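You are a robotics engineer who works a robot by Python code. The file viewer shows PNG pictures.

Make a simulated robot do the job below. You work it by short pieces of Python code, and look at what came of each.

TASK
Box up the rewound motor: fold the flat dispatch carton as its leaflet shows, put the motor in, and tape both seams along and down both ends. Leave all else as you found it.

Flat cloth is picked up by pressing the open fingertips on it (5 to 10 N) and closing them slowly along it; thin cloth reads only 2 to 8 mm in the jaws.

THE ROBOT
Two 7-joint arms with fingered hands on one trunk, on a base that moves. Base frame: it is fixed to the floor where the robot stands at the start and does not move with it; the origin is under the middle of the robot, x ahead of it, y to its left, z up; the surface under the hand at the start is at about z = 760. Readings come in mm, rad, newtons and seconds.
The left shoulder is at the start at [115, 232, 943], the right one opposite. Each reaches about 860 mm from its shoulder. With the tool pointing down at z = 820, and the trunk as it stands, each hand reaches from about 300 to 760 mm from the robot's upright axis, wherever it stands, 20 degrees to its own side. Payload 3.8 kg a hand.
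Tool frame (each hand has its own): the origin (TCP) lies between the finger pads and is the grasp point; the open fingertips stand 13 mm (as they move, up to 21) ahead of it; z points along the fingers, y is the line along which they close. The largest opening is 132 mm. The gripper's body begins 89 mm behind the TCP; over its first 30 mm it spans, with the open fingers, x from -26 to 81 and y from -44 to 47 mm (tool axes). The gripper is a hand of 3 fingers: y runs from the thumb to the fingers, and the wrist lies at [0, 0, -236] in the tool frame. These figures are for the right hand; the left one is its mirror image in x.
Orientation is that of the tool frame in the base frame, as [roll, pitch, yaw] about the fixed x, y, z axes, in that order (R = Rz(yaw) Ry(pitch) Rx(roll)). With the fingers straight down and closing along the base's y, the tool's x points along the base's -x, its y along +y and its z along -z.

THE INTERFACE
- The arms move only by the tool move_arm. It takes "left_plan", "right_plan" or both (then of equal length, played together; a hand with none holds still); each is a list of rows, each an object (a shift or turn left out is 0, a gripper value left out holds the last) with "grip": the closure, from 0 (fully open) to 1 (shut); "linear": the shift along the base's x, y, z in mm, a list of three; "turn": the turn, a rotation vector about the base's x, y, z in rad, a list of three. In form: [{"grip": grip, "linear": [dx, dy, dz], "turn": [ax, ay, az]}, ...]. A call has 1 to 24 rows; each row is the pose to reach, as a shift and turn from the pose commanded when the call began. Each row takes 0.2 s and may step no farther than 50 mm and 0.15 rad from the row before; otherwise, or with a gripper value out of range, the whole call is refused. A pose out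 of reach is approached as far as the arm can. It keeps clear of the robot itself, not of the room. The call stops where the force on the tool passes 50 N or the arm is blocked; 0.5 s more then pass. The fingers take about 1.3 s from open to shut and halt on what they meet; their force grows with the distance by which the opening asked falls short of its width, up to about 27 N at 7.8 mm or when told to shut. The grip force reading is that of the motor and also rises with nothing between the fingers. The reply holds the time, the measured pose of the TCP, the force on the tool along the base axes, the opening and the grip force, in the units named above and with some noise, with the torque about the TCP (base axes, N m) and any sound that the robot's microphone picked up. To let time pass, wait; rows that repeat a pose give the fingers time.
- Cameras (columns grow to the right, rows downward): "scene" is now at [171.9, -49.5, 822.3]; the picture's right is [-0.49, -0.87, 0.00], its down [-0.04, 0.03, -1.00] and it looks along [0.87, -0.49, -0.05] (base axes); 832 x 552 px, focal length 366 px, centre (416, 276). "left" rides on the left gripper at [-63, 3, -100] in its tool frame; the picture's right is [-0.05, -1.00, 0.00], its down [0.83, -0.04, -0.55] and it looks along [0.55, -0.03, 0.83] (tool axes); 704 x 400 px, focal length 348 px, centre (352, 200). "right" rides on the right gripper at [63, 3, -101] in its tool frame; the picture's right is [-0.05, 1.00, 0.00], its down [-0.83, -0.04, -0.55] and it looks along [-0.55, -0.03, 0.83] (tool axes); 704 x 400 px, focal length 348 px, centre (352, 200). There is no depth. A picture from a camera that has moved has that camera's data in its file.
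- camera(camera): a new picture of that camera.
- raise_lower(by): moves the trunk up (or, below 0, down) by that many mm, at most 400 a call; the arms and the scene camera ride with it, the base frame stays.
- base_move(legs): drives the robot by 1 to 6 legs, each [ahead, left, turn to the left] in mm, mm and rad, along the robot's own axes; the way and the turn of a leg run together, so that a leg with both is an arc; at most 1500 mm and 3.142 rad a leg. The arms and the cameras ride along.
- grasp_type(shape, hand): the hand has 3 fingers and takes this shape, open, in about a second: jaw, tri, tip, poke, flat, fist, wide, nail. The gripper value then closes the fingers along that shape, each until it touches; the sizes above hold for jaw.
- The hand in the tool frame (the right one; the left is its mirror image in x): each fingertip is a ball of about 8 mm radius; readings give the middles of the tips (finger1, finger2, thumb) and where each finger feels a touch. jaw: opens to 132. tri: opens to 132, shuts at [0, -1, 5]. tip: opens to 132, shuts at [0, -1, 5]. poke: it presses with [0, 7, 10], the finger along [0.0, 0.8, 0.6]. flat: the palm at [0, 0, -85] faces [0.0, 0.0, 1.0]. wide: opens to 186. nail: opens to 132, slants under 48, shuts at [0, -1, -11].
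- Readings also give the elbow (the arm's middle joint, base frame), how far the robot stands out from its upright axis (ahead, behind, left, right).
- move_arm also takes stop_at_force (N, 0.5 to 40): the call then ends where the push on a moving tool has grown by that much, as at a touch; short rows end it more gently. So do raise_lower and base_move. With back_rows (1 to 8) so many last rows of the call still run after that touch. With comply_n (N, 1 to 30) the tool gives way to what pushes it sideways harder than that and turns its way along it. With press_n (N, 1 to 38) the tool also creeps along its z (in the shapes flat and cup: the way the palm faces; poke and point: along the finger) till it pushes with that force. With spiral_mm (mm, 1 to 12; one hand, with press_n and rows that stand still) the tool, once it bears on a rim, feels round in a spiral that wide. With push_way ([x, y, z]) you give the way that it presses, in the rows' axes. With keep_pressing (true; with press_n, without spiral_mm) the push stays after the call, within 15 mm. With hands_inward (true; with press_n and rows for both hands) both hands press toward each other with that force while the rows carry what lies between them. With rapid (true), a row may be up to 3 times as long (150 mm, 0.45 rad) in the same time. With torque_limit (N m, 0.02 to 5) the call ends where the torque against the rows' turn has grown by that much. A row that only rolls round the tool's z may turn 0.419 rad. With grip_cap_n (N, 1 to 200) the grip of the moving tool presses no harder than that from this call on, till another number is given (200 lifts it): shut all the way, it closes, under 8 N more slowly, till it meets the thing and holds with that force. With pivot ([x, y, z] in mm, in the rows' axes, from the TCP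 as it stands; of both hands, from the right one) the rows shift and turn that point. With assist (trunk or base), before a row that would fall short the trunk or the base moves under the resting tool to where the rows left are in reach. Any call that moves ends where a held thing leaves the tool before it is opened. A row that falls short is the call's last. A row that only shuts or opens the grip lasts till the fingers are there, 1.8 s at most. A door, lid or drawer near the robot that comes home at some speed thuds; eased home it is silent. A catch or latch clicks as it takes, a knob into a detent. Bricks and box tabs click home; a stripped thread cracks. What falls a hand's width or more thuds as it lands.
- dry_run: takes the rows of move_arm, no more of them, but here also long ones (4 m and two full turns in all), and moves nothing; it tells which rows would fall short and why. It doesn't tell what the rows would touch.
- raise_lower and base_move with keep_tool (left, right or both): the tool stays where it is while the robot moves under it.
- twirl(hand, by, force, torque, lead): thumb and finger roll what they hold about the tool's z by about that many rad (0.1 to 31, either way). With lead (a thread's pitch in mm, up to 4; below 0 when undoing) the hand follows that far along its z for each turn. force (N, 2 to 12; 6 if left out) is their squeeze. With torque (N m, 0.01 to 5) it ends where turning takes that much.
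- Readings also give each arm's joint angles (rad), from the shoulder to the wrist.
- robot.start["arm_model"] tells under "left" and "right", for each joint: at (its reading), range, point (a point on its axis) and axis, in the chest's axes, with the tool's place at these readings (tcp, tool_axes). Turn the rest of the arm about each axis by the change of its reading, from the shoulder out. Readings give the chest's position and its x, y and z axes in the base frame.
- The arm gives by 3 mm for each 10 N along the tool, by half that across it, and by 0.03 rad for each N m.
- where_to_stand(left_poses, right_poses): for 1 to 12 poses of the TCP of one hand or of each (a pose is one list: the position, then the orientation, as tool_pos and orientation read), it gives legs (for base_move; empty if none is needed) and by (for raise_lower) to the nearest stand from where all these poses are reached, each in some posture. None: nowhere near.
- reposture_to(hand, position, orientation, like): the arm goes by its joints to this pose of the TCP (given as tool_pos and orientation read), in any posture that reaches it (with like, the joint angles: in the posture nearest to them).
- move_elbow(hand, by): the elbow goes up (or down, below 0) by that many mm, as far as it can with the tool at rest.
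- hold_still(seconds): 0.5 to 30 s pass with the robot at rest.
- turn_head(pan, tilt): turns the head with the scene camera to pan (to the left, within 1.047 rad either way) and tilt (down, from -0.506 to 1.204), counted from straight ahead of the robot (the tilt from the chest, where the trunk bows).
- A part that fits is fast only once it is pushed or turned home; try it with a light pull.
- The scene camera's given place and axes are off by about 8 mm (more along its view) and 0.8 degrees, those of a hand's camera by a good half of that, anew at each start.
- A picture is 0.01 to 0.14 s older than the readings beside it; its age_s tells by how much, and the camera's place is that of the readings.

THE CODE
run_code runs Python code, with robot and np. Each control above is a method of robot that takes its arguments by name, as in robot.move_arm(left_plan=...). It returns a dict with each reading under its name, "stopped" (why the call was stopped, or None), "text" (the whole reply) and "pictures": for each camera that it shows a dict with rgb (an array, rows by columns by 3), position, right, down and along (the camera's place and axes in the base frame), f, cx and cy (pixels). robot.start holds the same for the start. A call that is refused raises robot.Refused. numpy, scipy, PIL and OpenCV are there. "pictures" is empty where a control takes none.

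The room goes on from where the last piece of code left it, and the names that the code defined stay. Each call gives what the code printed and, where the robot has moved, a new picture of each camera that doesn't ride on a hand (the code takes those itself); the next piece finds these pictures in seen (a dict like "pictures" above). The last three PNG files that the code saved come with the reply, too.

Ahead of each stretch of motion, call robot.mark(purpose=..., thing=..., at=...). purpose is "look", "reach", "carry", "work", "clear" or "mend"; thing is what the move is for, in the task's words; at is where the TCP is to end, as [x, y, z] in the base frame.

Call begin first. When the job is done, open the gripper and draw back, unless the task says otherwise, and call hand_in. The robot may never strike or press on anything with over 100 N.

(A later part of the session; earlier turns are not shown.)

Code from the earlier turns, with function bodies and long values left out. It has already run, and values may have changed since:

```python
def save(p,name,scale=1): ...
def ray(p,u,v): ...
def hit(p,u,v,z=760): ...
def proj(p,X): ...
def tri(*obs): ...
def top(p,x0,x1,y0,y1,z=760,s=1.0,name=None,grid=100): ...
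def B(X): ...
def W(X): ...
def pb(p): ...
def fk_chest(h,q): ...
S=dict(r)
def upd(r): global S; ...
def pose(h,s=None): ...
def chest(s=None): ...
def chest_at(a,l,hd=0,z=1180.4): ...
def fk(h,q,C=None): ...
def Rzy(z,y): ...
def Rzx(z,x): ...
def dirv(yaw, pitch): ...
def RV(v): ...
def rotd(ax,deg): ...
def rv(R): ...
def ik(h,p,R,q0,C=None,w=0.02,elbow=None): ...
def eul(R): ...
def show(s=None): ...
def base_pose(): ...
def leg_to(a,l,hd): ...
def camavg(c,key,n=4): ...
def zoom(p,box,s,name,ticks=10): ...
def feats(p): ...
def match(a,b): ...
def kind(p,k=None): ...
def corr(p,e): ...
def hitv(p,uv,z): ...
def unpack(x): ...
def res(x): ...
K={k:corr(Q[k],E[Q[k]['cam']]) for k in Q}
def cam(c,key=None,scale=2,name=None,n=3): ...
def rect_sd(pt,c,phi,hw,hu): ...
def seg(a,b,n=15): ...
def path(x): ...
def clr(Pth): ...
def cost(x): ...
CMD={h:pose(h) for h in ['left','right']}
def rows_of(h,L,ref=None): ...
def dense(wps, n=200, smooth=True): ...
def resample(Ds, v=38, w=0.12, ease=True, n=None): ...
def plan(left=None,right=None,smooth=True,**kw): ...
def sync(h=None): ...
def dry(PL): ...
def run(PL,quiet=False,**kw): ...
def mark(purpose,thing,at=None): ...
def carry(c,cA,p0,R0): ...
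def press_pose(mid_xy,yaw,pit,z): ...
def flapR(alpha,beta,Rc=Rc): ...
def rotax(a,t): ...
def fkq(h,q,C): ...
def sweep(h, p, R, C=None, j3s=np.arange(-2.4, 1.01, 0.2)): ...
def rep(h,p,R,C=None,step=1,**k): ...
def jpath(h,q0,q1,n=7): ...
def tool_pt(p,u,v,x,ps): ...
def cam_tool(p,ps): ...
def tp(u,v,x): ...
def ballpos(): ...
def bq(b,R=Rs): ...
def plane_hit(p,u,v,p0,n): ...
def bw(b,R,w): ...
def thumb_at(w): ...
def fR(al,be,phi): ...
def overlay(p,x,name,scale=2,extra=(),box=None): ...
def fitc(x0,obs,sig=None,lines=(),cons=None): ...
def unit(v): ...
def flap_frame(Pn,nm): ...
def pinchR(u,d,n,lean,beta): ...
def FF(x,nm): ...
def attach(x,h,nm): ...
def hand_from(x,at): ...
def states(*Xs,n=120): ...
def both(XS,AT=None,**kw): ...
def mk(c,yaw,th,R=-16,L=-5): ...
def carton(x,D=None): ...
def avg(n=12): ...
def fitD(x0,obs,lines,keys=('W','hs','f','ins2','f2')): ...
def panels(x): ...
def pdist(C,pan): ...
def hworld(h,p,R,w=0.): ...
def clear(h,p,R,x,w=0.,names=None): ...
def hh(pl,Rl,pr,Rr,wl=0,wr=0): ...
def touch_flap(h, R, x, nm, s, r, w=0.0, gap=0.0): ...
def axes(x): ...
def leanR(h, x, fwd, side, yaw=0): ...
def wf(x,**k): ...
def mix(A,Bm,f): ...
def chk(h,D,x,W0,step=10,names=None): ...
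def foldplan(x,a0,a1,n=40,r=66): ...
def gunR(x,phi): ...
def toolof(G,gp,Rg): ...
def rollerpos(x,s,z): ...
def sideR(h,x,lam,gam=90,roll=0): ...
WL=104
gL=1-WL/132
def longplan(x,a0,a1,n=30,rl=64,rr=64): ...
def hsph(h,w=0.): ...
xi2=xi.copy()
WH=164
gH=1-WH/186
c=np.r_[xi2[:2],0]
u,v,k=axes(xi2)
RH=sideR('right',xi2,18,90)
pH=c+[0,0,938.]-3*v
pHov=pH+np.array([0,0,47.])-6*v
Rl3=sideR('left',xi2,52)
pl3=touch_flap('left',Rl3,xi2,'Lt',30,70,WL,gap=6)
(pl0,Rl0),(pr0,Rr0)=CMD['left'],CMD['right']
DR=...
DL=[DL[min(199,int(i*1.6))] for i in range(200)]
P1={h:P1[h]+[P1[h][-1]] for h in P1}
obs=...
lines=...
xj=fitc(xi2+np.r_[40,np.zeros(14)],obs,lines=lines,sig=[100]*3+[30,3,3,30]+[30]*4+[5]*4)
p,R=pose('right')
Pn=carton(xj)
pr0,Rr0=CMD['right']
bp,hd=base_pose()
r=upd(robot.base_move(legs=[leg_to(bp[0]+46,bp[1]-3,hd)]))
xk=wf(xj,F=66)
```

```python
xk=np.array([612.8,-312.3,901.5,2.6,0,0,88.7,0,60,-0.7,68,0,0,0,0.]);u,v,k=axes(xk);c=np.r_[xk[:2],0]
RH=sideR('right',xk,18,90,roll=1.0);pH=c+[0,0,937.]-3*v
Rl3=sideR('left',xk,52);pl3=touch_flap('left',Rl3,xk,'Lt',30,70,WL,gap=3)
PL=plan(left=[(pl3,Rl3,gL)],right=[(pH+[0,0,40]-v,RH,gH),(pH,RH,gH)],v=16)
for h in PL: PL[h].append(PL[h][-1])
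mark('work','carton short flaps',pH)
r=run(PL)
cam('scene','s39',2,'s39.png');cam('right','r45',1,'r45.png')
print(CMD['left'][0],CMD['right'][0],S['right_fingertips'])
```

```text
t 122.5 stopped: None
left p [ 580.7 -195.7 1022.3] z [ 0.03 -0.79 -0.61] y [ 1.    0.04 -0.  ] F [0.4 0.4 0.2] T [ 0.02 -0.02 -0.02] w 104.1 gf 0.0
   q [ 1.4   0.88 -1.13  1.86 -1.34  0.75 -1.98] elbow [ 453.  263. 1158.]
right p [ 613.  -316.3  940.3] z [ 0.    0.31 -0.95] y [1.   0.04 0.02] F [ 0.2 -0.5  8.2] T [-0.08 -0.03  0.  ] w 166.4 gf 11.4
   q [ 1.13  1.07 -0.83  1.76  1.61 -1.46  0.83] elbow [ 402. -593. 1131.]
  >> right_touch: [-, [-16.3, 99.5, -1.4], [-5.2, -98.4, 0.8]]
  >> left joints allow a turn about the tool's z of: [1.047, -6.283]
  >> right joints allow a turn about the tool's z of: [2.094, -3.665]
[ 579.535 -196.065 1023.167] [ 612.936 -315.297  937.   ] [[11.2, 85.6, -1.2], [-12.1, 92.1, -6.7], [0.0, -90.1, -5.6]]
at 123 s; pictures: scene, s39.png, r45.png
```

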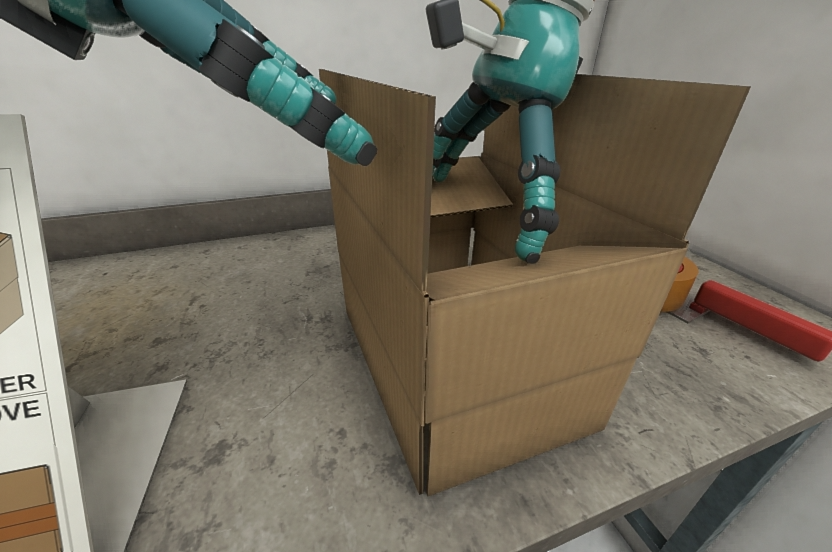

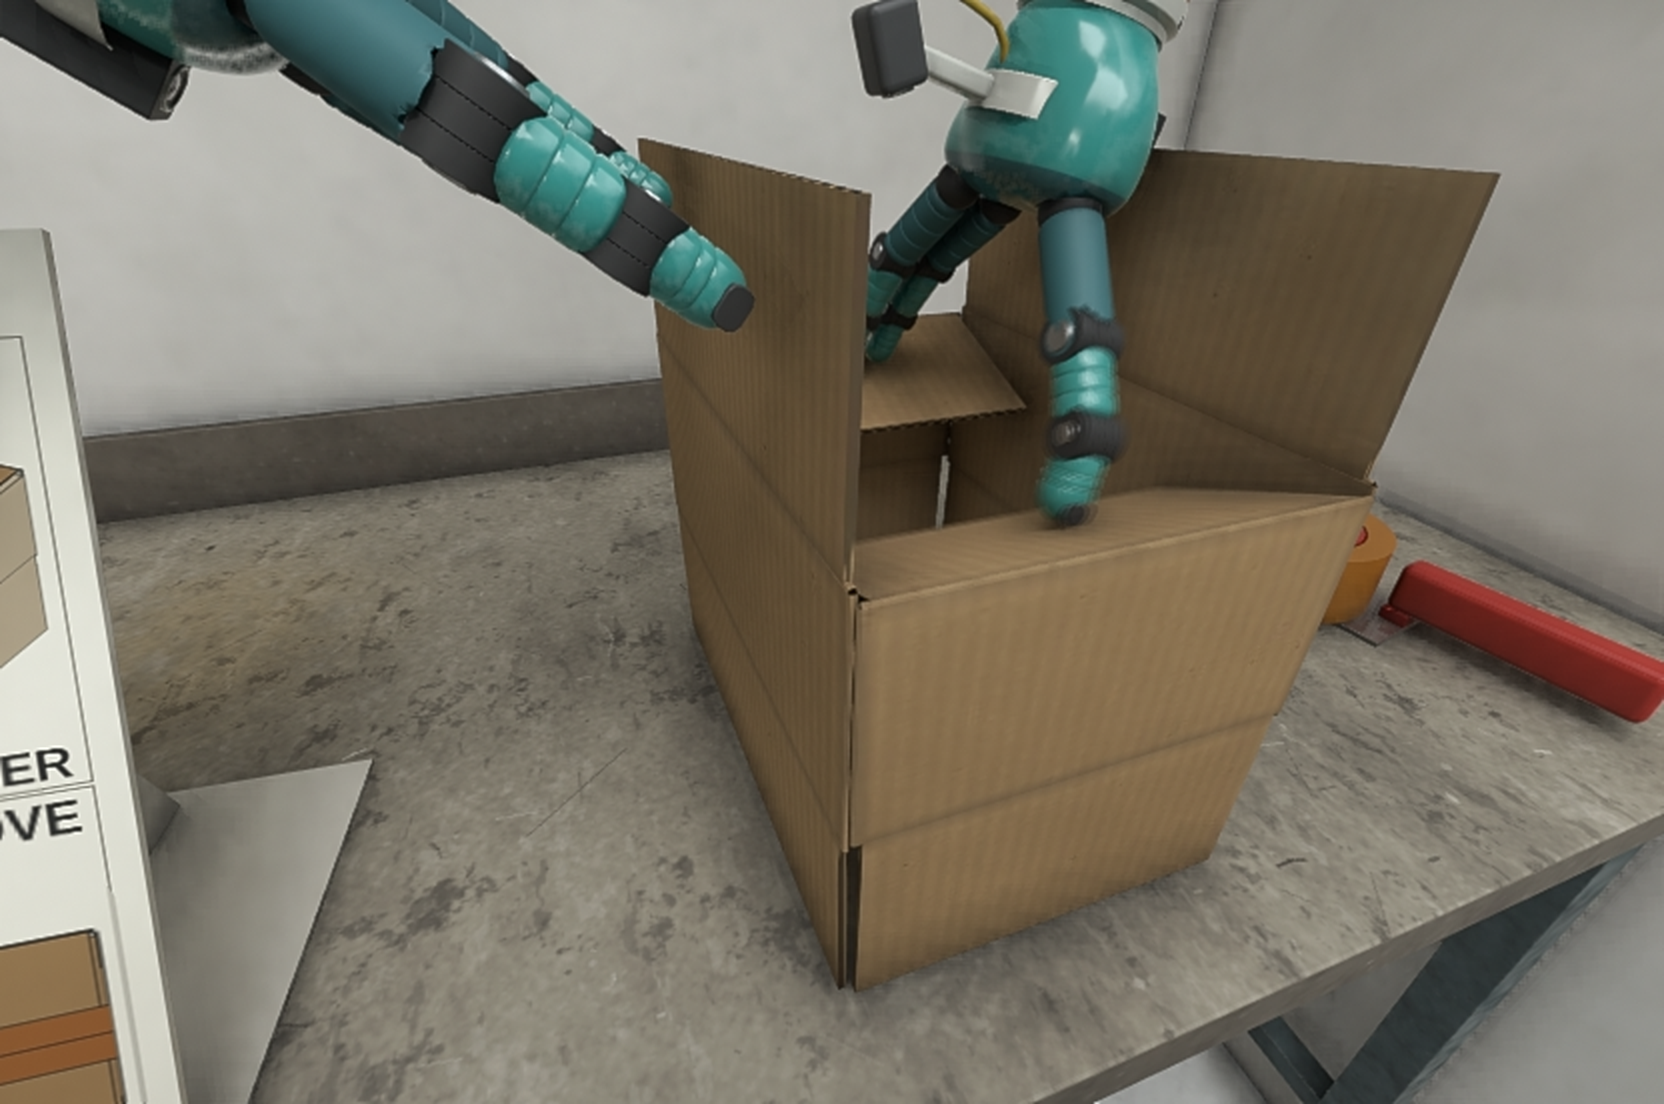

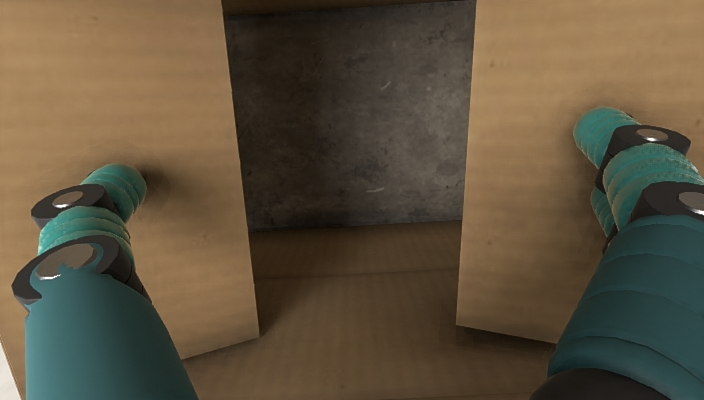

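```python
L_=[]
for an in np.linspace(0,61,30):
    L_.append((touch_flap('left',Rl3,wf(xk,L=an),'Lt',30,np.interp(an,[0,61],[70,60]),WL),Rl3,gL))
print([hh(a[0],a[1],*pose('right'),WL,WH) for a in L_[::7]],clear('right',*pose('right'),wf(xk,L=61),WH,['Lt','Rt']))
PF=resample({'left':[CMD['left']+(gL,)]+L_},v=9)
r=dry(PF)
mark('work','carton long flaps',PF['left'][-1][0])
r=run(PF,stop_at_force=9)
cam('scene','s40',2,'s40.png');cam('right','r46',1,'r46.png');print(PF['left'][-1][0])
```

```text
[62.4, 45.9, 33.9, 30.5, 31.9] {'Rt': 2.7, 'Lt': 8.7}
DRY 10 rows: every row is in reach
left fingertips at the last pose, as now bent (base frame): [[505.0, -484.0, 1008.0], [510.0, -470.0, 989.0], [393.0, -439.0, 999.0]]
t 126.4 stopped: None
left p [ 584.2 -263.5 1006.7] z [ 0.03 -0.79 -0.61] y [ 1.    0.04 -0.01] F [0.5 5.  6.5] T [-0.01  0.36 -0.16] w 104.2 gf 0.0
   q [ 1.45  0.68 -1.19  1.74 -1.44  0.71 -1.89] elbow [ 478.  204. 1149.]
right p [ 614.7 -316.5  939. ] z [ 0.    0.31 -0.95] y [1.   0.05 0.02] F [ 0.9 -2.2  7.2] T [-0.05 -0.03  0.02] w 160.7 gf 1.0
   q [ 1.13  1.07 -0.83  1.76  1.6  -1.46  0.82] elbow [ 402. -593. 1131.]
  >> left_touch: [[-7.5, 62.3, 13.7], [16.1, 64.3, 14.0], [3.9, -67.5, 13.7]]
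  >> right_touch: [-, [-16.3, 98.3, 0.4], [-4.8, -99.4, 1.4]]
  >> left joints allow a turn about the tool's z of: [1.047, -6.283]
[ 582.673 -265.182 1002.319]
at 126 s; pictures: scene, s40.png, r46.png
```

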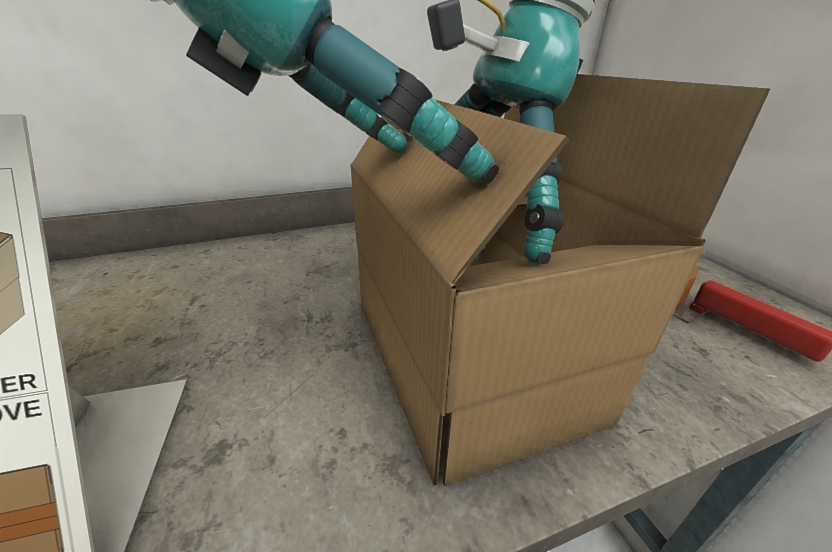

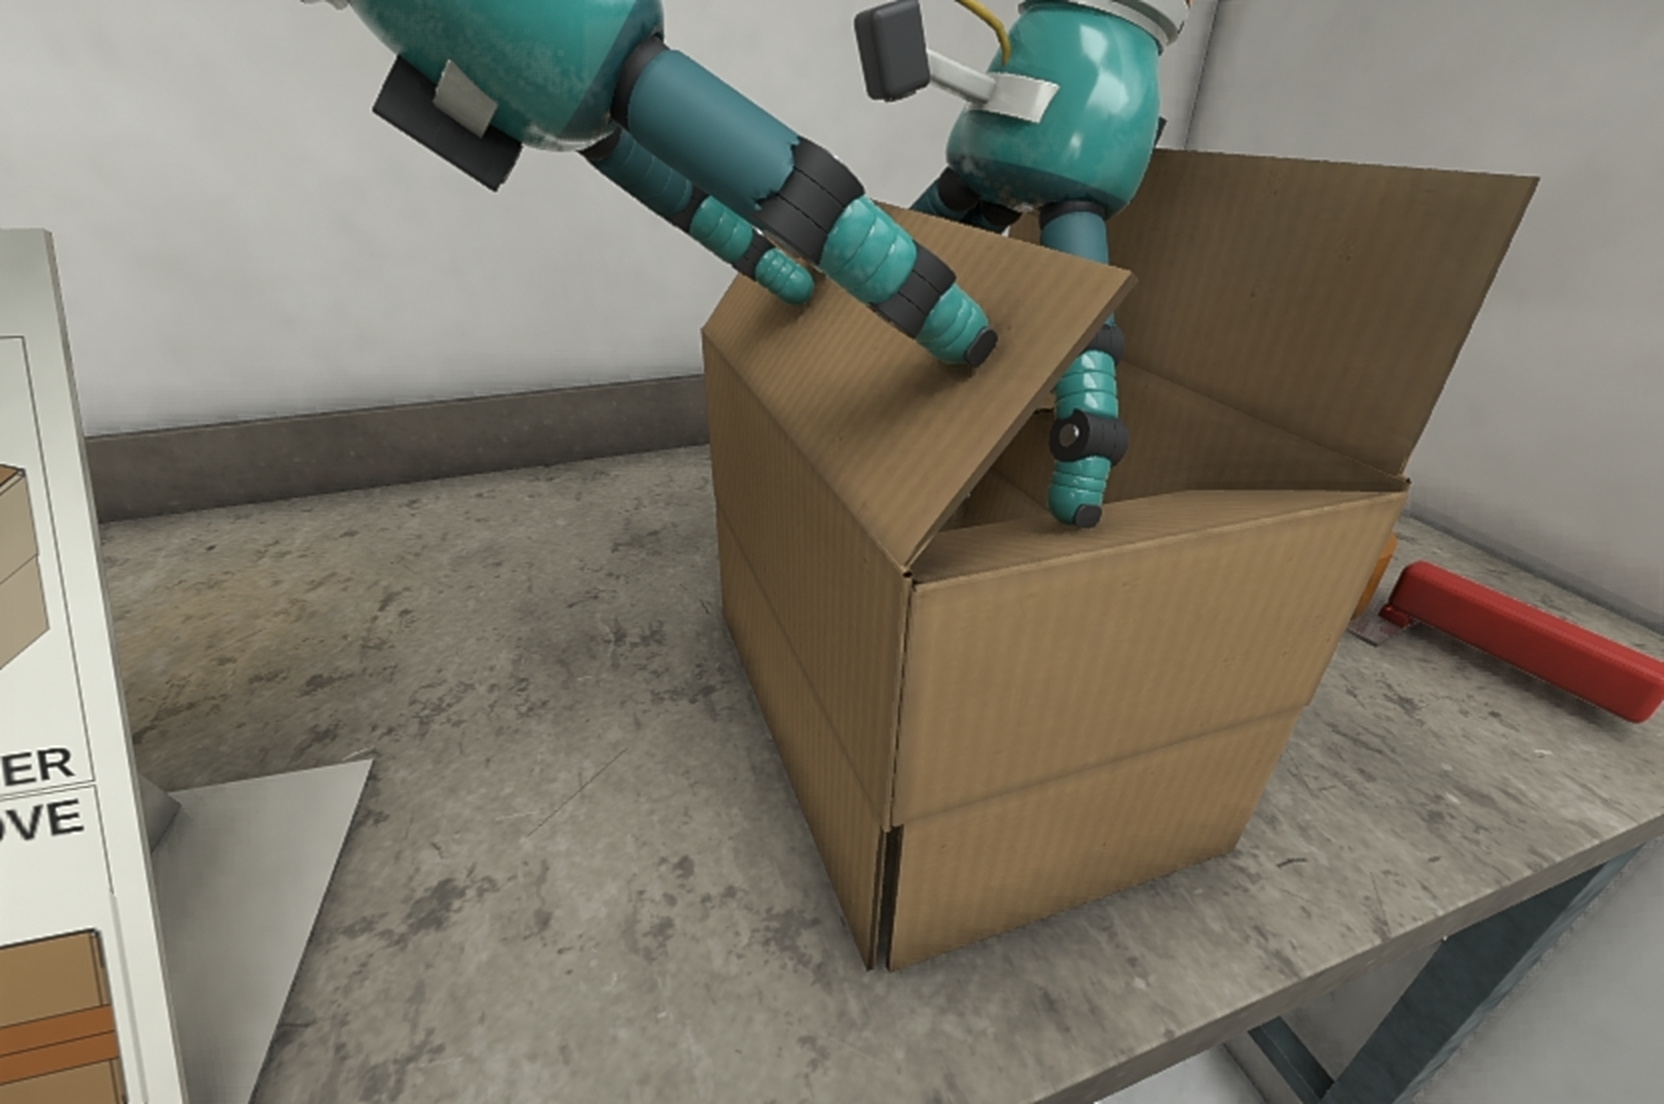

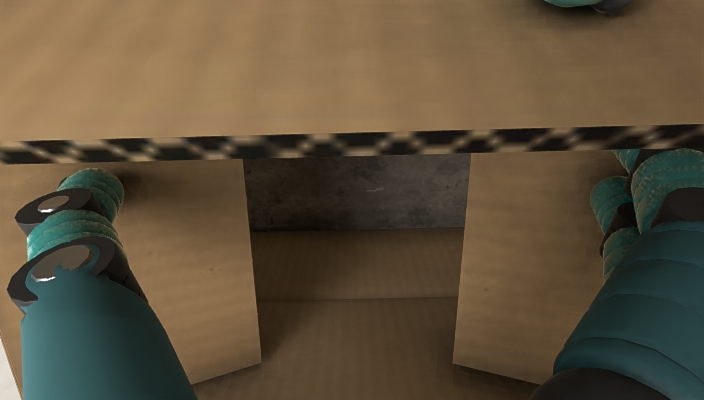

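```python
obs=[('s40','Nth0o',461,291.5),('s40','Ntw1o',704,246),('s40','Nbh0o',451,412),('s40','Nbw1o',654,351),('s40','Nbf0o',445.5,485),('s40','Nbf1o',616,426),('s40','Ltf1o',565,135),('s40','Lth0o',351,164),('s40','Lbf0o',361,305),('s40','Lbf1o',435,484),('s40','Rtf0o',770,89),('s40','Ntf1o',595,245),('r46','Ntf1o',260,364),('r46','Ftf0o',453,364),('s40','Ltw1o',452,286)]
lines=[('r46','Ltf0o','Ltf1o',10,142),('r46','Ltf0o','Ltf1o',690,124),('r46','Ntf0o','Ntf1o',244,165),('r46','Ftf0o','Ftf1o',470,160),('r46','Rbh0i','Rbh1i',350,298),('r46','Rbf0i','Rbf1i',350,230)]
xl=fitc(wf(xk,L=50,N=108,F=108),obs,lines=lines,sig=[100]*3+[30,3,3,30]+[30]*4+[5]*4)
overlay(K['s40'],xl,'o1.png',1)
print(clear('right',*pose('right'),xl,WH),clear('left',*pose('left'),xl,WL))
def srn(h,x,nm):
    p,R=pose(h);Pn=carton(x);t,d,n=flap_frame(Pn,nm);o=(Pn[nm+'h0']+Pn[nm+'h1'])/2;return ((p-o)@np.array([t,d,n]).T).round(1)
print(srn('left',xl,'Lt'))
def boxc(p,x): u,v,k=axes(x);d=np.asarray(p)-x[:3];return np.array([d@u,d@v,p[2]]).round(1)
print(boxc(pose('left')[0],xl),boxc(pose('right')[0],xl))
```

```text
fit [ 615.8 -331.6  901.5    1.1   -0.4   -0.1   88.6    0.1  112.3   37.7  117.2    9.1    0.    -1.1   -0.9] res [ 0.7  1.2 -0.8 -0.4 -0.1 -1.5 -1.4  0.7 -0.6  0.2  1.6 -1.6 -0.1  0.1  0.2 -1.4  1.   1.7 -0.7 -0.8 -0.  -1.   0.4  0.1  0.9 -0.1 -1.6 -0.2  0.6  0.3 -0.1
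  0.1 -0.5 -0.4  1.4 -0.2]
{'Rw': 72.6, 'Rt': 21.5, 'Fw': 27.7, 'Ft': -6.6, 'Lw': 51.9, 'Lt': 14.3, 'Nw': 26.6, 'Nt': -2.6} {'Rw': 146.3, 'Rt': 136.1, 'Fw': 99.6, 'Ft': 67.3, 'Lw': 33.1, 'Lt': -2.6, 'Nw': 56.6, 'Nt': 56.0}
[31.8 55.4 15.9]
[ -30.3   68.7 1006.7] [ -0.8  15.2 939. ]
at 126 s; pictures: o1.png
```

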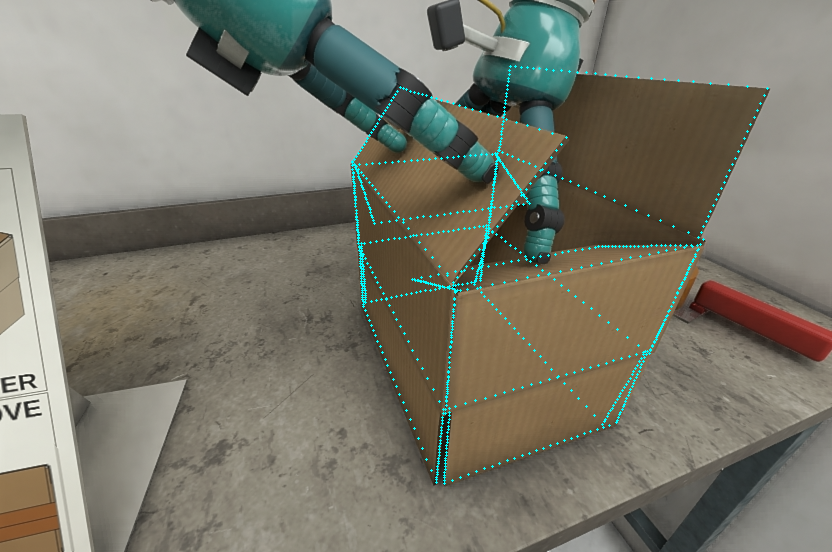

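```python
xl[4:6]=0
def lflap(x,an,r,s=31.8,R=None,w=None,dep=8):
    R=Rl3 if R is None else R;xx=wf(x,L=an);t,d,n=flap_frame(carton(xx),'Lt')
    return touch_flap('left',R,xx,'Lt',s,r,WL if w is None else w)-dep*n
print(lflap(xl,37.7,55.4),CMD['left'][0])
u,v,k=axes(xl)
pr0,Rr0=CMD['right'];piv=pr0+Rr0@np.array([-8,0,0.])
L_=[];R_=[]
for f in np.linspace(0,1,30):
    an=37.7+f*(58-37.7);L_.append((lflap(xl,an,52-4*f,dep=7+f),Rl3,gL))
    Q=rotd(u,11*min(1,f*1.3));R_.append((piv+Q@(pr0-piv),Q@Rr0,gH))
print(R_[-1][1][:,2])
for i in (0,10,20,29): print(clear('right',R_[i][0]+[0,0,2],R_[i][1],wf(xl,L=37.7+i/29*20.3),WH,['Lt','Rt']),hh(L_[i][0]+[0,2,5],Rl3,R_[i][0],R_[i][1],WL,WH),L_[i][0].round(1))
PF=resample({'left':[CMD['left']+(gL,)]+L_[2:],'right':[CMD['right']+(gH,)]+R_[2:]},v=6,w=0.05)
r=dry(PF)
```

```text
[ 585.034 -267.556 1003.951] [ 582.673 -265.182 1002.319]
[-0.001  0.485 -0.874]
{'Rt': 22.6, 'Lt': 14.4} 30.0 [ 585.  -264.7 1001.9]
{'Rt': 14.4, 'Lt': 13.8} 35.3 [ 585.1 -269.6  997.6]
{'Rt': 5.7, 'Lt': 7.8} 36.5 [ 585.1 -273.1  993.9]
{'Rt': 2.9, 'Lt': 1.0} 34.9 [ 585.2 -275.9  990.2]
DRY 7 rows: every row is in reach
left fingertips at the last pose, as now bent (base frame): [[502.0, -495.0, 996.0], [509.0, -481.0, 977.0], [391.0, -449.0, 987.0]]
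right fingertips at the last pose, as now bent (base frame): [[549.0, -533.0, 950.0], [544.0, -554.0, 938.0], [376.0, -487.0, 940.0]]
at 126 s; pictures: scene
```

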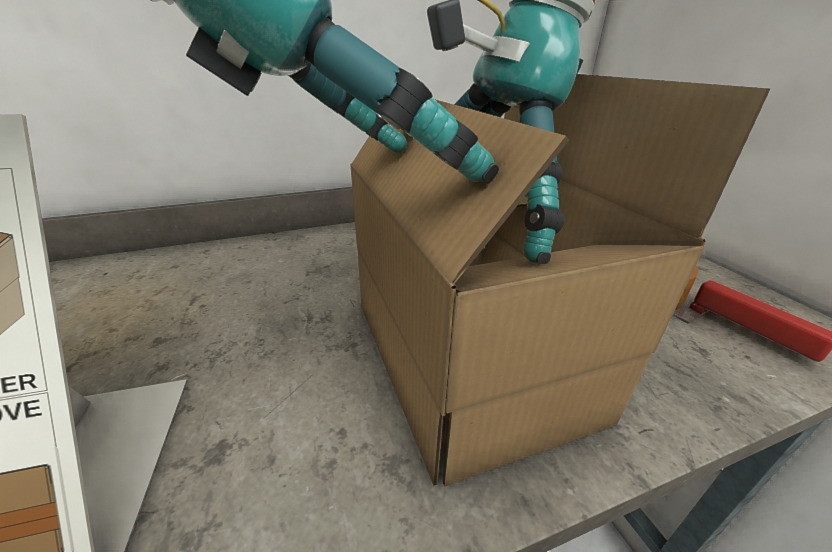

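```python
L_=[]
for f in np.linspace(0,1,30):
    an=37.7+f*(57-37.7);L_.append((lflap(xl,an,52-7*min(1,2*f),dep=7+1.5*f),Rl3,gL))
print([a[0].round(1) for a in L_[::7]])
PF=resample({'left':[CMD['left']+(gL,)]+L_[2:],'right':[CMD['right']+(gH,)]+R_[2:]},v=6,w=0.05)
mark('work','carton long flaps',PF['left'][-1][0])
r=run(PF)
cam('scene','s41',2,'s41.png');cam('right','r47',1,'r47.png')
```

```text
[array([ 585. , -264.7, 1001.9]), array([ 585. , -266.6,  997.1]), array([ 585. , -267.4,  992.9]), array([ 585.1, -270. ,  991. ]), array([ 585.1, -272.7,  988.9])]
t 128.2 stopped: None
left p [ 585.2 -271.9  993.3] z [ 0.05 -0.79 -0.61] y [1.   0.05 0.01] F [-1.3  4.4  9.6] T [ 0.05 -0.11  0.  ] w 103.3 gf 0.1
   q [ 1.44  0.66 -1.22  1.73 -1.5   0.68 -1.87] elbow [ 480.  198. 1144.]
right p [ 614.3 -317.1  940.4] z [ 0.    0.48 -0.88] y [1.   0.04 0.03] F [ 1.6 -2.   7. ] T [-0.08 -0.01  0.01] w 160.5 gf 0.4
   q [ 1.01  1.1  -0.74  1.73  1.73 -1.36  0.69] elbow [ 381. -612. 1116.]
  >> left_touch: [-, [15.5, 64.5, 13.5], [4.7, -66.1, 12.5]]
  >> right_touch: [-, [-15.7, 98.9, -0.4], [-4.8, -97.8, 1.6]]
  >> left joints allow a turn about the tool's z of: [1.047, -6.283]
  >> right joints allow a turn about the tool's z of: [2.269, -3.665]
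at 128 s; pictures: scene, s41.png, r47.png
```

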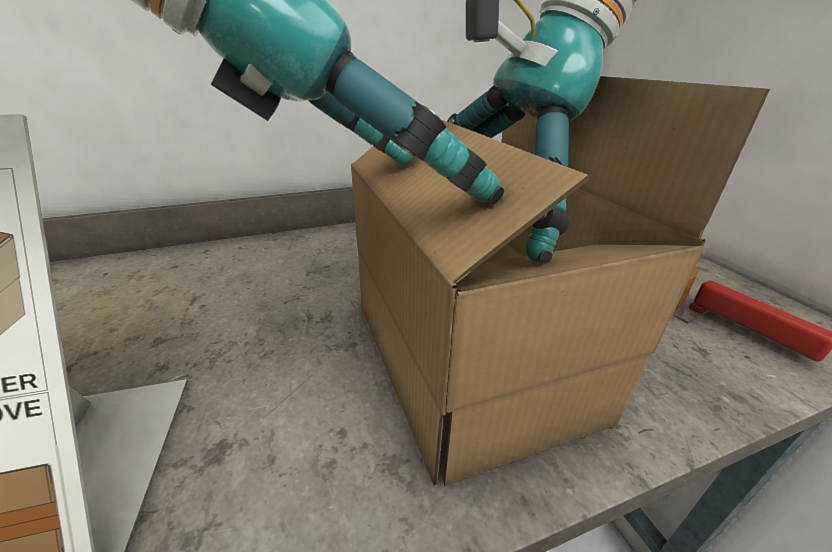

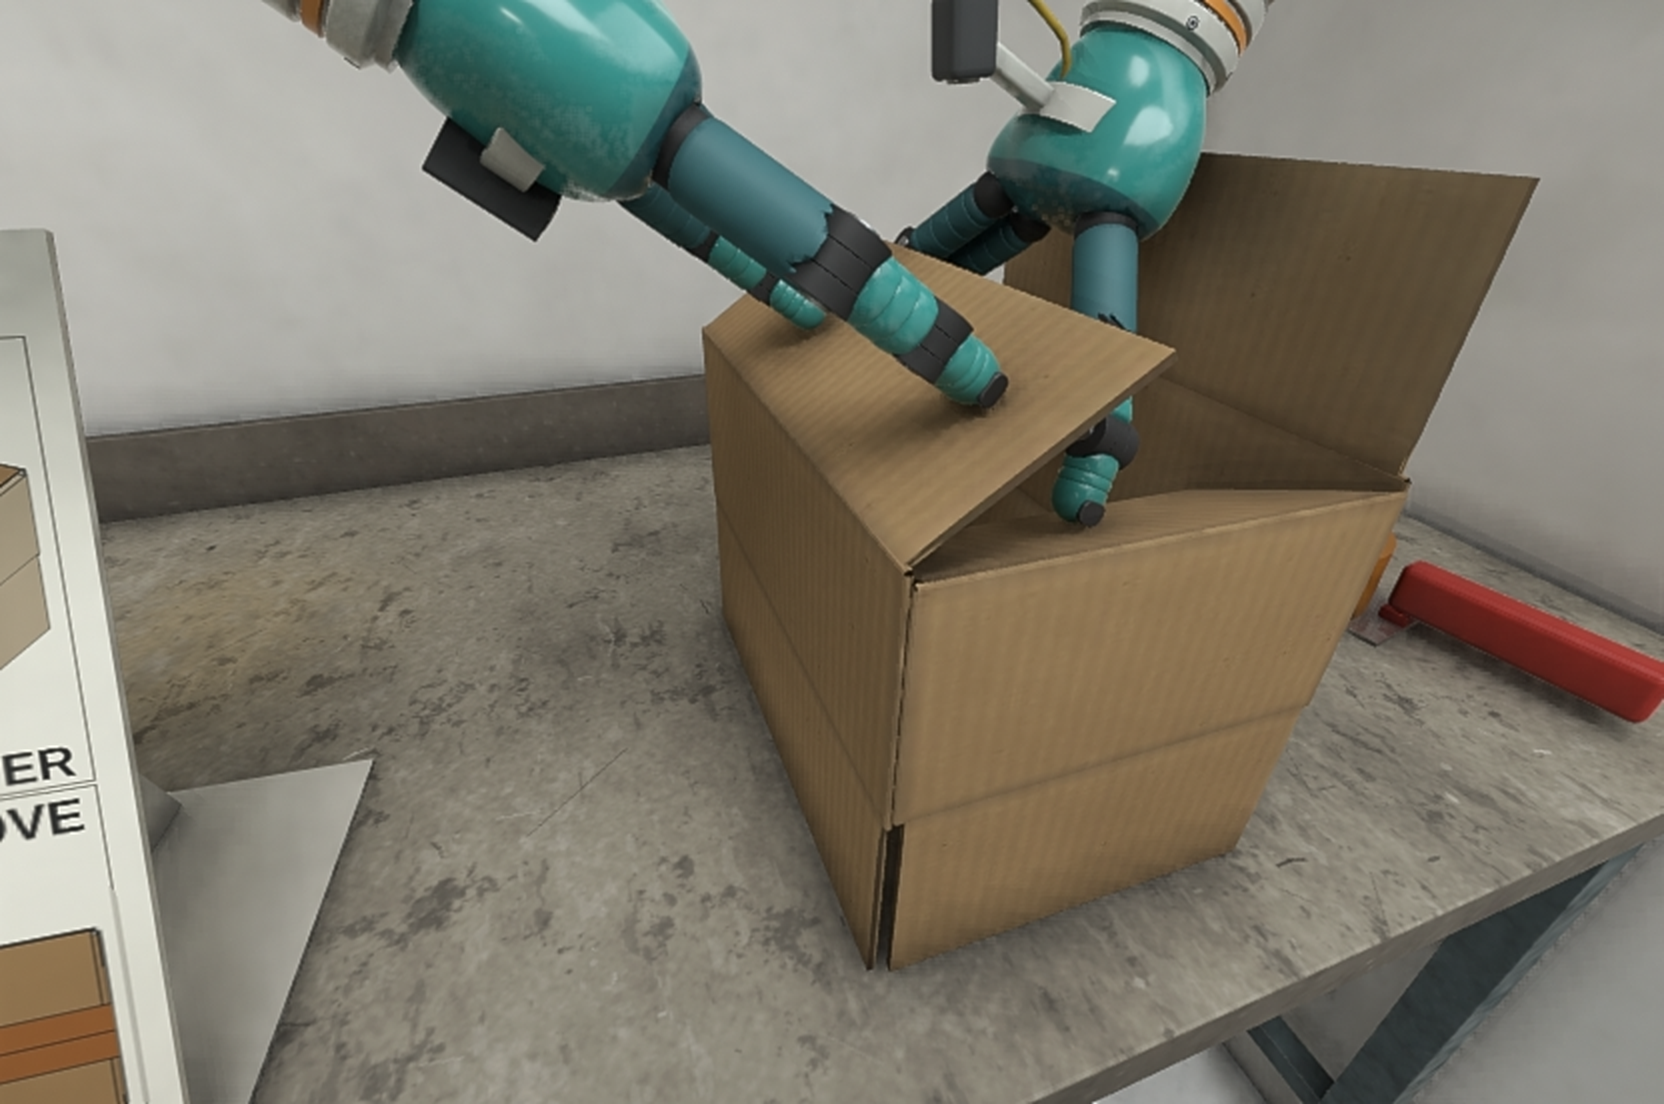

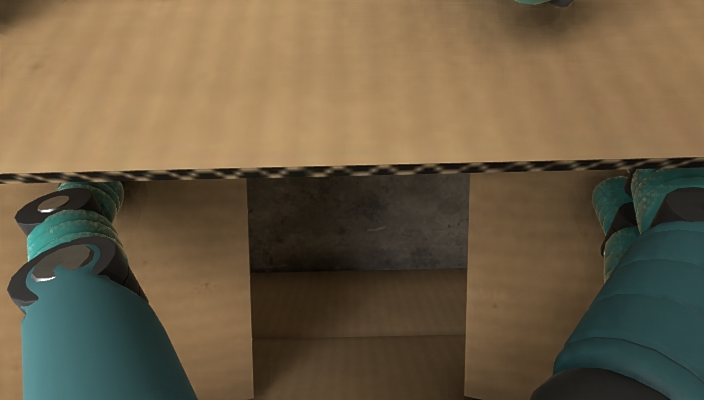

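```python
pr0,Rr0=CMD['right'];c=np.r_[xl[:2],0]
def bx(x,a,b,z): u,v,k=axes(x);return np.array([x[0],x[1],0])+a*u+b*v+z*k
RA=sideR('right',xl,17,90);Rr3=sideR('right',xl,44,80)
xr=wf(xl,L=88,F=89,N=89,R=0)
pr3=touch_flap('right',Rr3,xr,'Rt',-25,68,0,gap=6);print(boxc(pr3,xl),boxc(pr0,xl))
WR=[(pr0,Rr0,gH),(bx(xl,-1,-6,957),mix(Rr0,RA,.65),gH),(bx(xl,-2,-22,985),RA,gH),(bx(xl,-8,-48,1045),mix(RA,Rr3,.25),.5),(bx(xl,-18,-92,1072),mix(RA,Rr3,.7),.9),(pr3+[0,-8,38],Rr3,1),(pr3,Rr3,1)]
DR=dense(WR,n=240)
ans=np.interp(np.arange(240),[0,22,50,80,239],[57,66,80,92,92])
DL=[(lflap(xl,a,np.interp(a,[57,66,92],[45,41,42]),dep=8.5+1.5*(a-57)/35),Rl3,gL) for a in ans]
for i in (0,8,16,24,32,45,60,80,100,130,160,190,215): print(i,boxc(DR[i][0],xl),round(ans[i]),clear('right',DR[i][0],DR[i][1],wf(xl,L=ans[i]-3,F=88,N=88),186*(1-DR[max(0,i-20)][2]),['Lt','Rt']),hh(DL[i][0],Rl3,DR[i][0],DR[i][1],WL,186*(1-DR[i][2])),boxc(DL[i][0],xl))
PA=resample({'left':DL[:81],'right':DR[:81]},v=12,w=0.08)
PB=resample({'right':DR[80:]},v=30,w=0.12)
dry(PA);dry(PB);rep('right',pr3,Rr3,step=4)
```

```text
[ -27.3 -117.8 1021.5] [ -2.6  15.8 938.4]
0 [ -2.6  15.8 938.4] 57 {'Rt': 1.3, 'Lt': 6.6} 35.9 [-29.5  59.1 988.6]
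8 [ -1.9  10.5 941.2] 60 {'Rt': 2.3, 'Lt': 5.1} 39.7 [-29.5  58.6 986.4]
16 [ -1.4   5.3 945.2] 64 {'Rt': -0.1, 'Lt': 3.2} 41.0 [-29.5  58.2 984.2]
24 [ -1.1   0.2 950.1] 67 {'Rt': -2.4, 'Lt': 2.5} 41.5 [-29.5  57.5 982.1]
32 [ -1.   -4.8 955.6] 71 {'Rt': -4.0, 'Lt': -2.1} 41.2 [-29.5  55.5 980. ]
45 [ -1.3 -12.9 967.4] 78 {'Rt': 3.7, 'Lt': -3.6} 43.5 [-29.5  52.6 976.2]
60 [ -2.  -21.8 984.5] 84 {'Rt': 22.2, 'Lt': 15.8} 52.9 [-29.5  50.  971.9]
80 [  -3.6  -31.4 1008.5] 92 {'Rt': 17.7, 'Lt': 53.3} 64.4 [-29.5  47.5 965.9]
100 [  -6.   -40.3 1032.3] 92 {'Rt': 17.1, 'Lt': 70.5} 75.6 [-29.5  47.5 965.9]
130 [ -10.4  -58.6 1055.7] 92 {'Rt': 8.8, 'Lt': 96.7} 101.0 [-29.5  47.5 965.9]
160 [ -15.9  -83.4 1070.7] 92 {'Rt': 4.4, 'Lt': 122.4} 131.4 [-29.5  47.5 965.9]
190 [ -24.2 -114.5 1067.7] 92 {'Rt': 15.4, 'Lt': 141.4} 157.8 [-29.5  47.5 965.9]
215 [ -27.4 -125.7 1053.6] 92 {'Rt': 16.3, 'Lt': 141.2} 166.6 [-29.5  47.5 965.9]
DRY 9 rows: every row is in reach
left fingertips at the last pose, as now bent (base frame): [[501.0, -503.0, 972.0], [506.0, -489.0, 953.0], [390.0, -459.0, 963.0]]
right fingertips at the last pose, as now bent (base frame): [[532.0, -579.0, 1016.0], [526.0, -601.0, 1009.0], [360.0, -527.0, 1012.0]]
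DRY 8 rows: every row is in reach
right fingertips at the last pose, as now bent (base frame): [[474.0, -670.0, 1032.0], [467.0, -686.0, 1016.0], [314.0, -589.0, 1024.0]]
   q [ 2.16  1.58 -2.4   1.65] el [ 297. -642. 1320.] | B1 [ 2.88 -0.98 -0.12] -- | B2 [-0.26  0.98  3.03] --
   q [ 1.54  1.67 -1.6   1.67] el [ 281. -666. 1267.] | B1 [ 2.61 -1.06  0.12] ok | B2 [-0.53  1.06 -3.02] --
   q [ 0.92  1.59 -0.8   1.66] el [ 274. -678. 1211.] | B1 [ 2.39 -1.19  0.3 ] ok | B2 [-0.75  1.19 -2.84] ok
   q [0.58 1.15 0.   1.64] el [ 292. -653. 1077.] | B1 [ 1.9  -1.62  0.58] ok | B2 [-1.25  1.62 -2.56] ok
   q [0.92 0.34 0.8  1.66] el [ 411. -458.  986.] | B1 [ 0.91 -2.55  0.41] -- | B2 [-2.23  2.55 -2.73] --
at 128 s; pictures: scene
```

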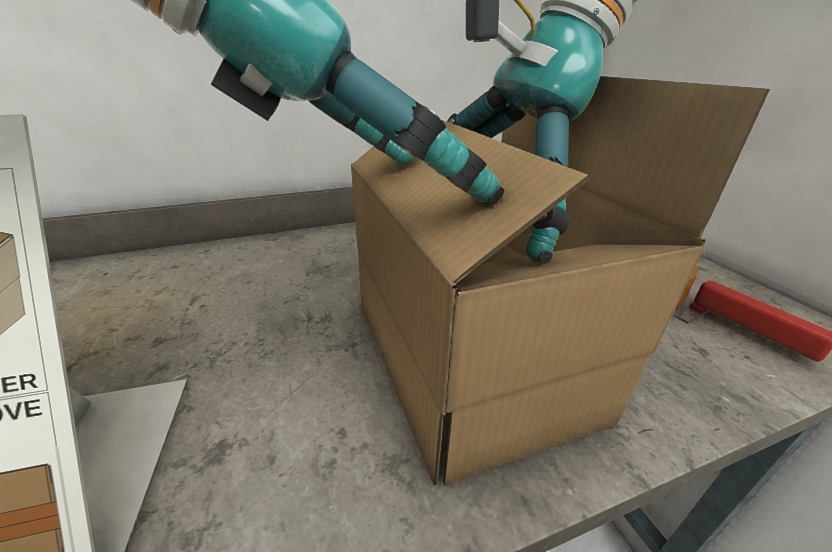

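```python
RA=sideR('right',xl,15,90)
WR=[(pr0,Rr0,gH),(bx(xl,-1,-6,958),mix(Rr0,RA,.85),gH),(bx(xl,-2,-22,985),RA,gH),(bx(xl,-8,-44,1050),mix(RA,Rr3,.25),.5),(bx(xl,-18,-92,1080),mix(RA,Rr3,.7),.95),(pr3+[0,-9,38],Rr3,1),(pr3,Rr3,1)]
DR=dense(WR,n=240)
ans=np.interp(np.arange(240),[0,20,45,62,85,239],[57,65,70,81,92,92])
DL=[(lflap(xl,a,np.interp(a,[57,66,92],[45,41,42]),dep=8.5+1.5*(a-57)/35),Rl3,gL) for a in ans]
print([(i,clear('right',DR[i][0],DR[i][1],wf(xl,L=ans[i]-3,F=88,N=88),186*(1-DR[max(0,i-20)][2]),['Lt','Rt'])) for i in (8,16,24,32,45,60,130,160,190)])
PA=resample({'left':DL[:86],'right':DR[:86]},v=12,w=0.08)
PB=resample({'right':DR[85:]},v=30,w=0.12)
mark('work','carton long flaps',PA['left'][-1][0])
r=run(PA);cam('scene','s42',1,'s42.png')
if not r['stopped']:
    mark('reach','carton long flaps',pr3)
    r=run(PB)
cam('scene','s43',2,'s43.png');cam('left','l48',1,'l48.png');cam('right','r48',1,False)
```

```text
[(8, {'Rt': 5.1, 'Lt': 3.0}), (16, {'Rt': 4.8, 'Lt': 1.5}), (24, {'Rt': 4.3, 'Lt': -1.6}), (32, {'Rt': 3.5, 'Lt': -1.3}), (45, {'Rt': 4.7, 'Lt': -2.7}), (60, {'Rt': 13.3, 'Lt': -1.2}), (130, {'Rt': 17.4, 'Lt': 94.3}), (160, {'Rt': 11.1, 'Lt': 124.6}), (190, {'Rt': 19.2, 'Lt': 144.2})]
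t 129.8 stopped: stopped in row 6 (right hand): the held thing left the tool; the commanded pose is now the measured one
left p [ 587.9 -277.6  991.4] z [ 0.06 -0.79 -0.6 ] y [1.   0.05 0.04] F [-0.2  2.   4.5] T [ 0.01  0.06 -0.06] w 102.8 gf 0.0
   q [ 1.44  0.64 -1.23  1.72 -1.54  0.65 -1.85] elbow [ 479.  195. 1139.]
right p [ 615.2 -341.6  964.6] z [-0.    0.29 -0.96] y [1.   0.02 0.  ] F [-0.2 -0.2 -0.2] T [-0.   -0.02  0.06] w 164.0 gf 0.0
   q [ 1.15  1.12 -0.8   1.74  1.66 -1.52  0.82] elbow [ 394. -605. 1145.]
  >> left_touch: [-, [15.7, 62.3, 14.1], [4.6, -67.4, 11.8]]
  >> left joints allow a turn about the tool's z of: [1.047, -6.283]
  >> right joints allow a turn about the tool's z of: [2.094, -3.665]
  >> stopped in row 6 (right hand): the held thing left the tool; the commanded pose is now the measured one
at 130 s; pictures: scene, s42.png, s43.png, l48.png
```

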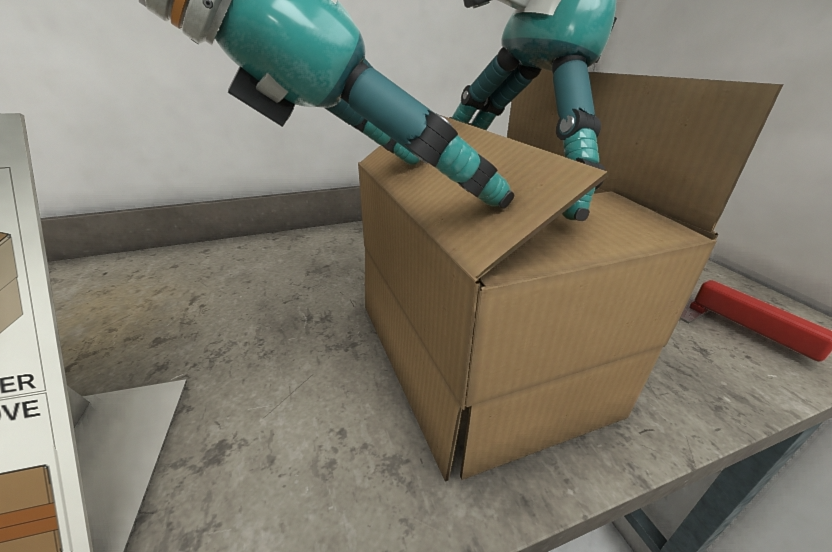

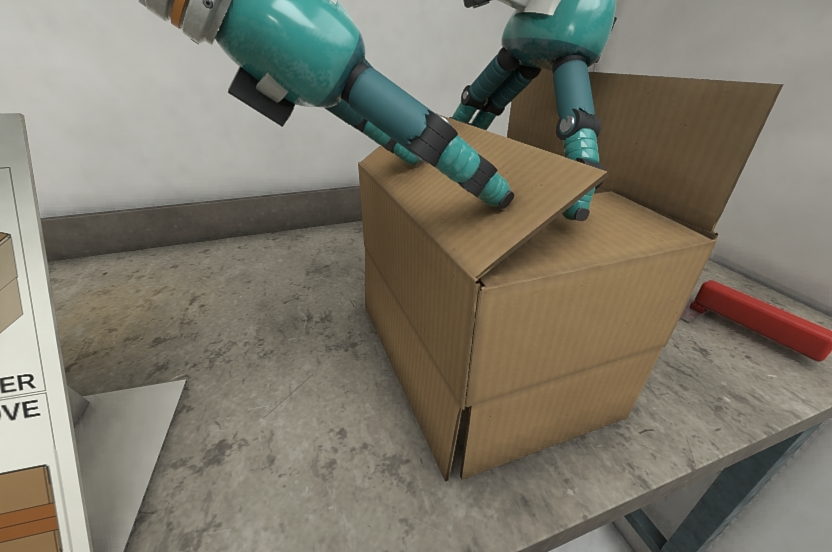

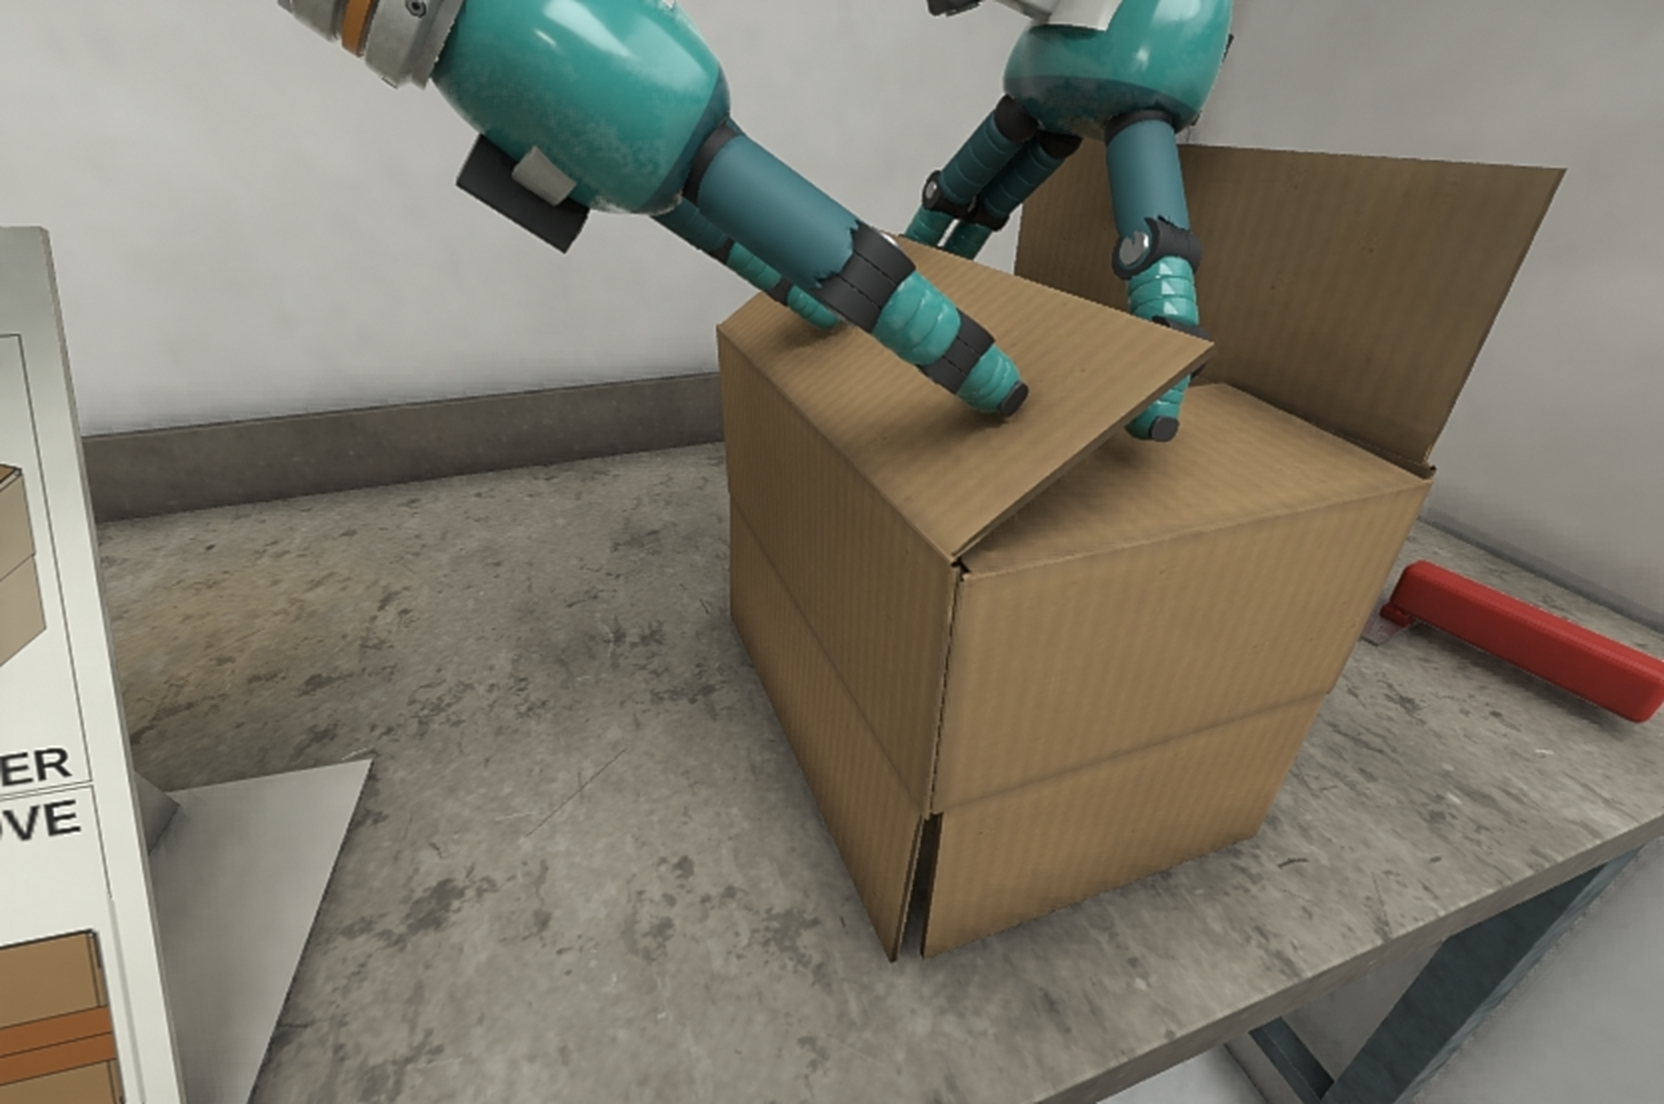

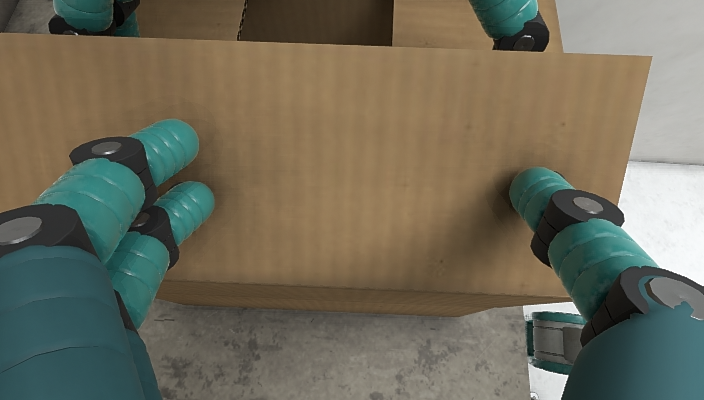

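```python
obs=[('s43','Nth0o',485,287),('s43','Ntw1o',716,240),('s43','Nbh0o',470.5,405),('s43','Nbw1o',667,344),('s43','Nbf0o',462.5,478),('s43','Nbf1o',627,417),('s43','Ltf1o',606,171),('s43','Lth0o',358.5,163),('s43','Lbf0o',366,308),('s43','Lbf1o',446,480),('s43','Rtf0o',783.5,85),('s43','Ntf1o',612,192),('l48','Ltf1o',652,57),('s43','Ltw1o',476,279),('s43','Lbh0o',365,246)]
lines=[('l48','Ltf0o','Ltf1o',10,33),('l48','Lth0o','Lth1o',350,289),('l48','Lbf0o','Lbf1o',350,313),('s43','Rth1i','Rtf1i',509,120),('l48','Ntf0o','Ntf1o',394,20),('l48','Ftf0o','Ftf1o',242,20)]
xm=fitc(wf(xl,L=55,N=85,F=85),obs,lines=lines,sig=[100]*3+[30,3,3,30]+[30]*4+[8]*4)
overlay(K['s43'],xm,'o1.png',1)
print(clear('right',*pose('right'),xm,WH),clear('left',*pose('left'),xm,WL),srn('left',xm,'Lt'),boxc(pose('left')[0],xm),boxc(pose('right')[0],xm))
```

```text
fit [ 614.8 -340.3  902.8    2.5   -0.3   -0.6   87.9    0.7   87.8   57.    89.     9.1    0.    -4.3    0.8] res [-2.2  2.1  1.2 -0.7 -1.6  2.2 -1.5  1.9 -2.8  1.1  0.5 -0.2 -0.3 -0.2 -2.3 -0.9 -2.3 -0.8 -1.4  2.5  0.5 -3.5 -0.4 -0.2 -0.8 -3.2 -2.2  3.8 -1.5  1.8  1.1
  5.1  4.1  3.1  0.3 -0. ]
{'Rw': 62.0, 'Rt': 10.7, 'Fw': 27.8, 'Ft': 0.8, 'Lw': 74.9, 'Lt': 6.5, 'Nw': 30.5, 'Nt': 5.4} {'Rw': 135.8, 'Rt': 129.0, 'Fw': 89.6, 'Ft': 16.4, 'Lw': 25.4, 'Lt': -3.6, 'Nw': 46.2, 'Nt': 24.8} [27.1 43.  16.6] [-24.2  63.8 991.4] [  0.3  -1.3 964.6]
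at 130 s; pictures: o1.png
```

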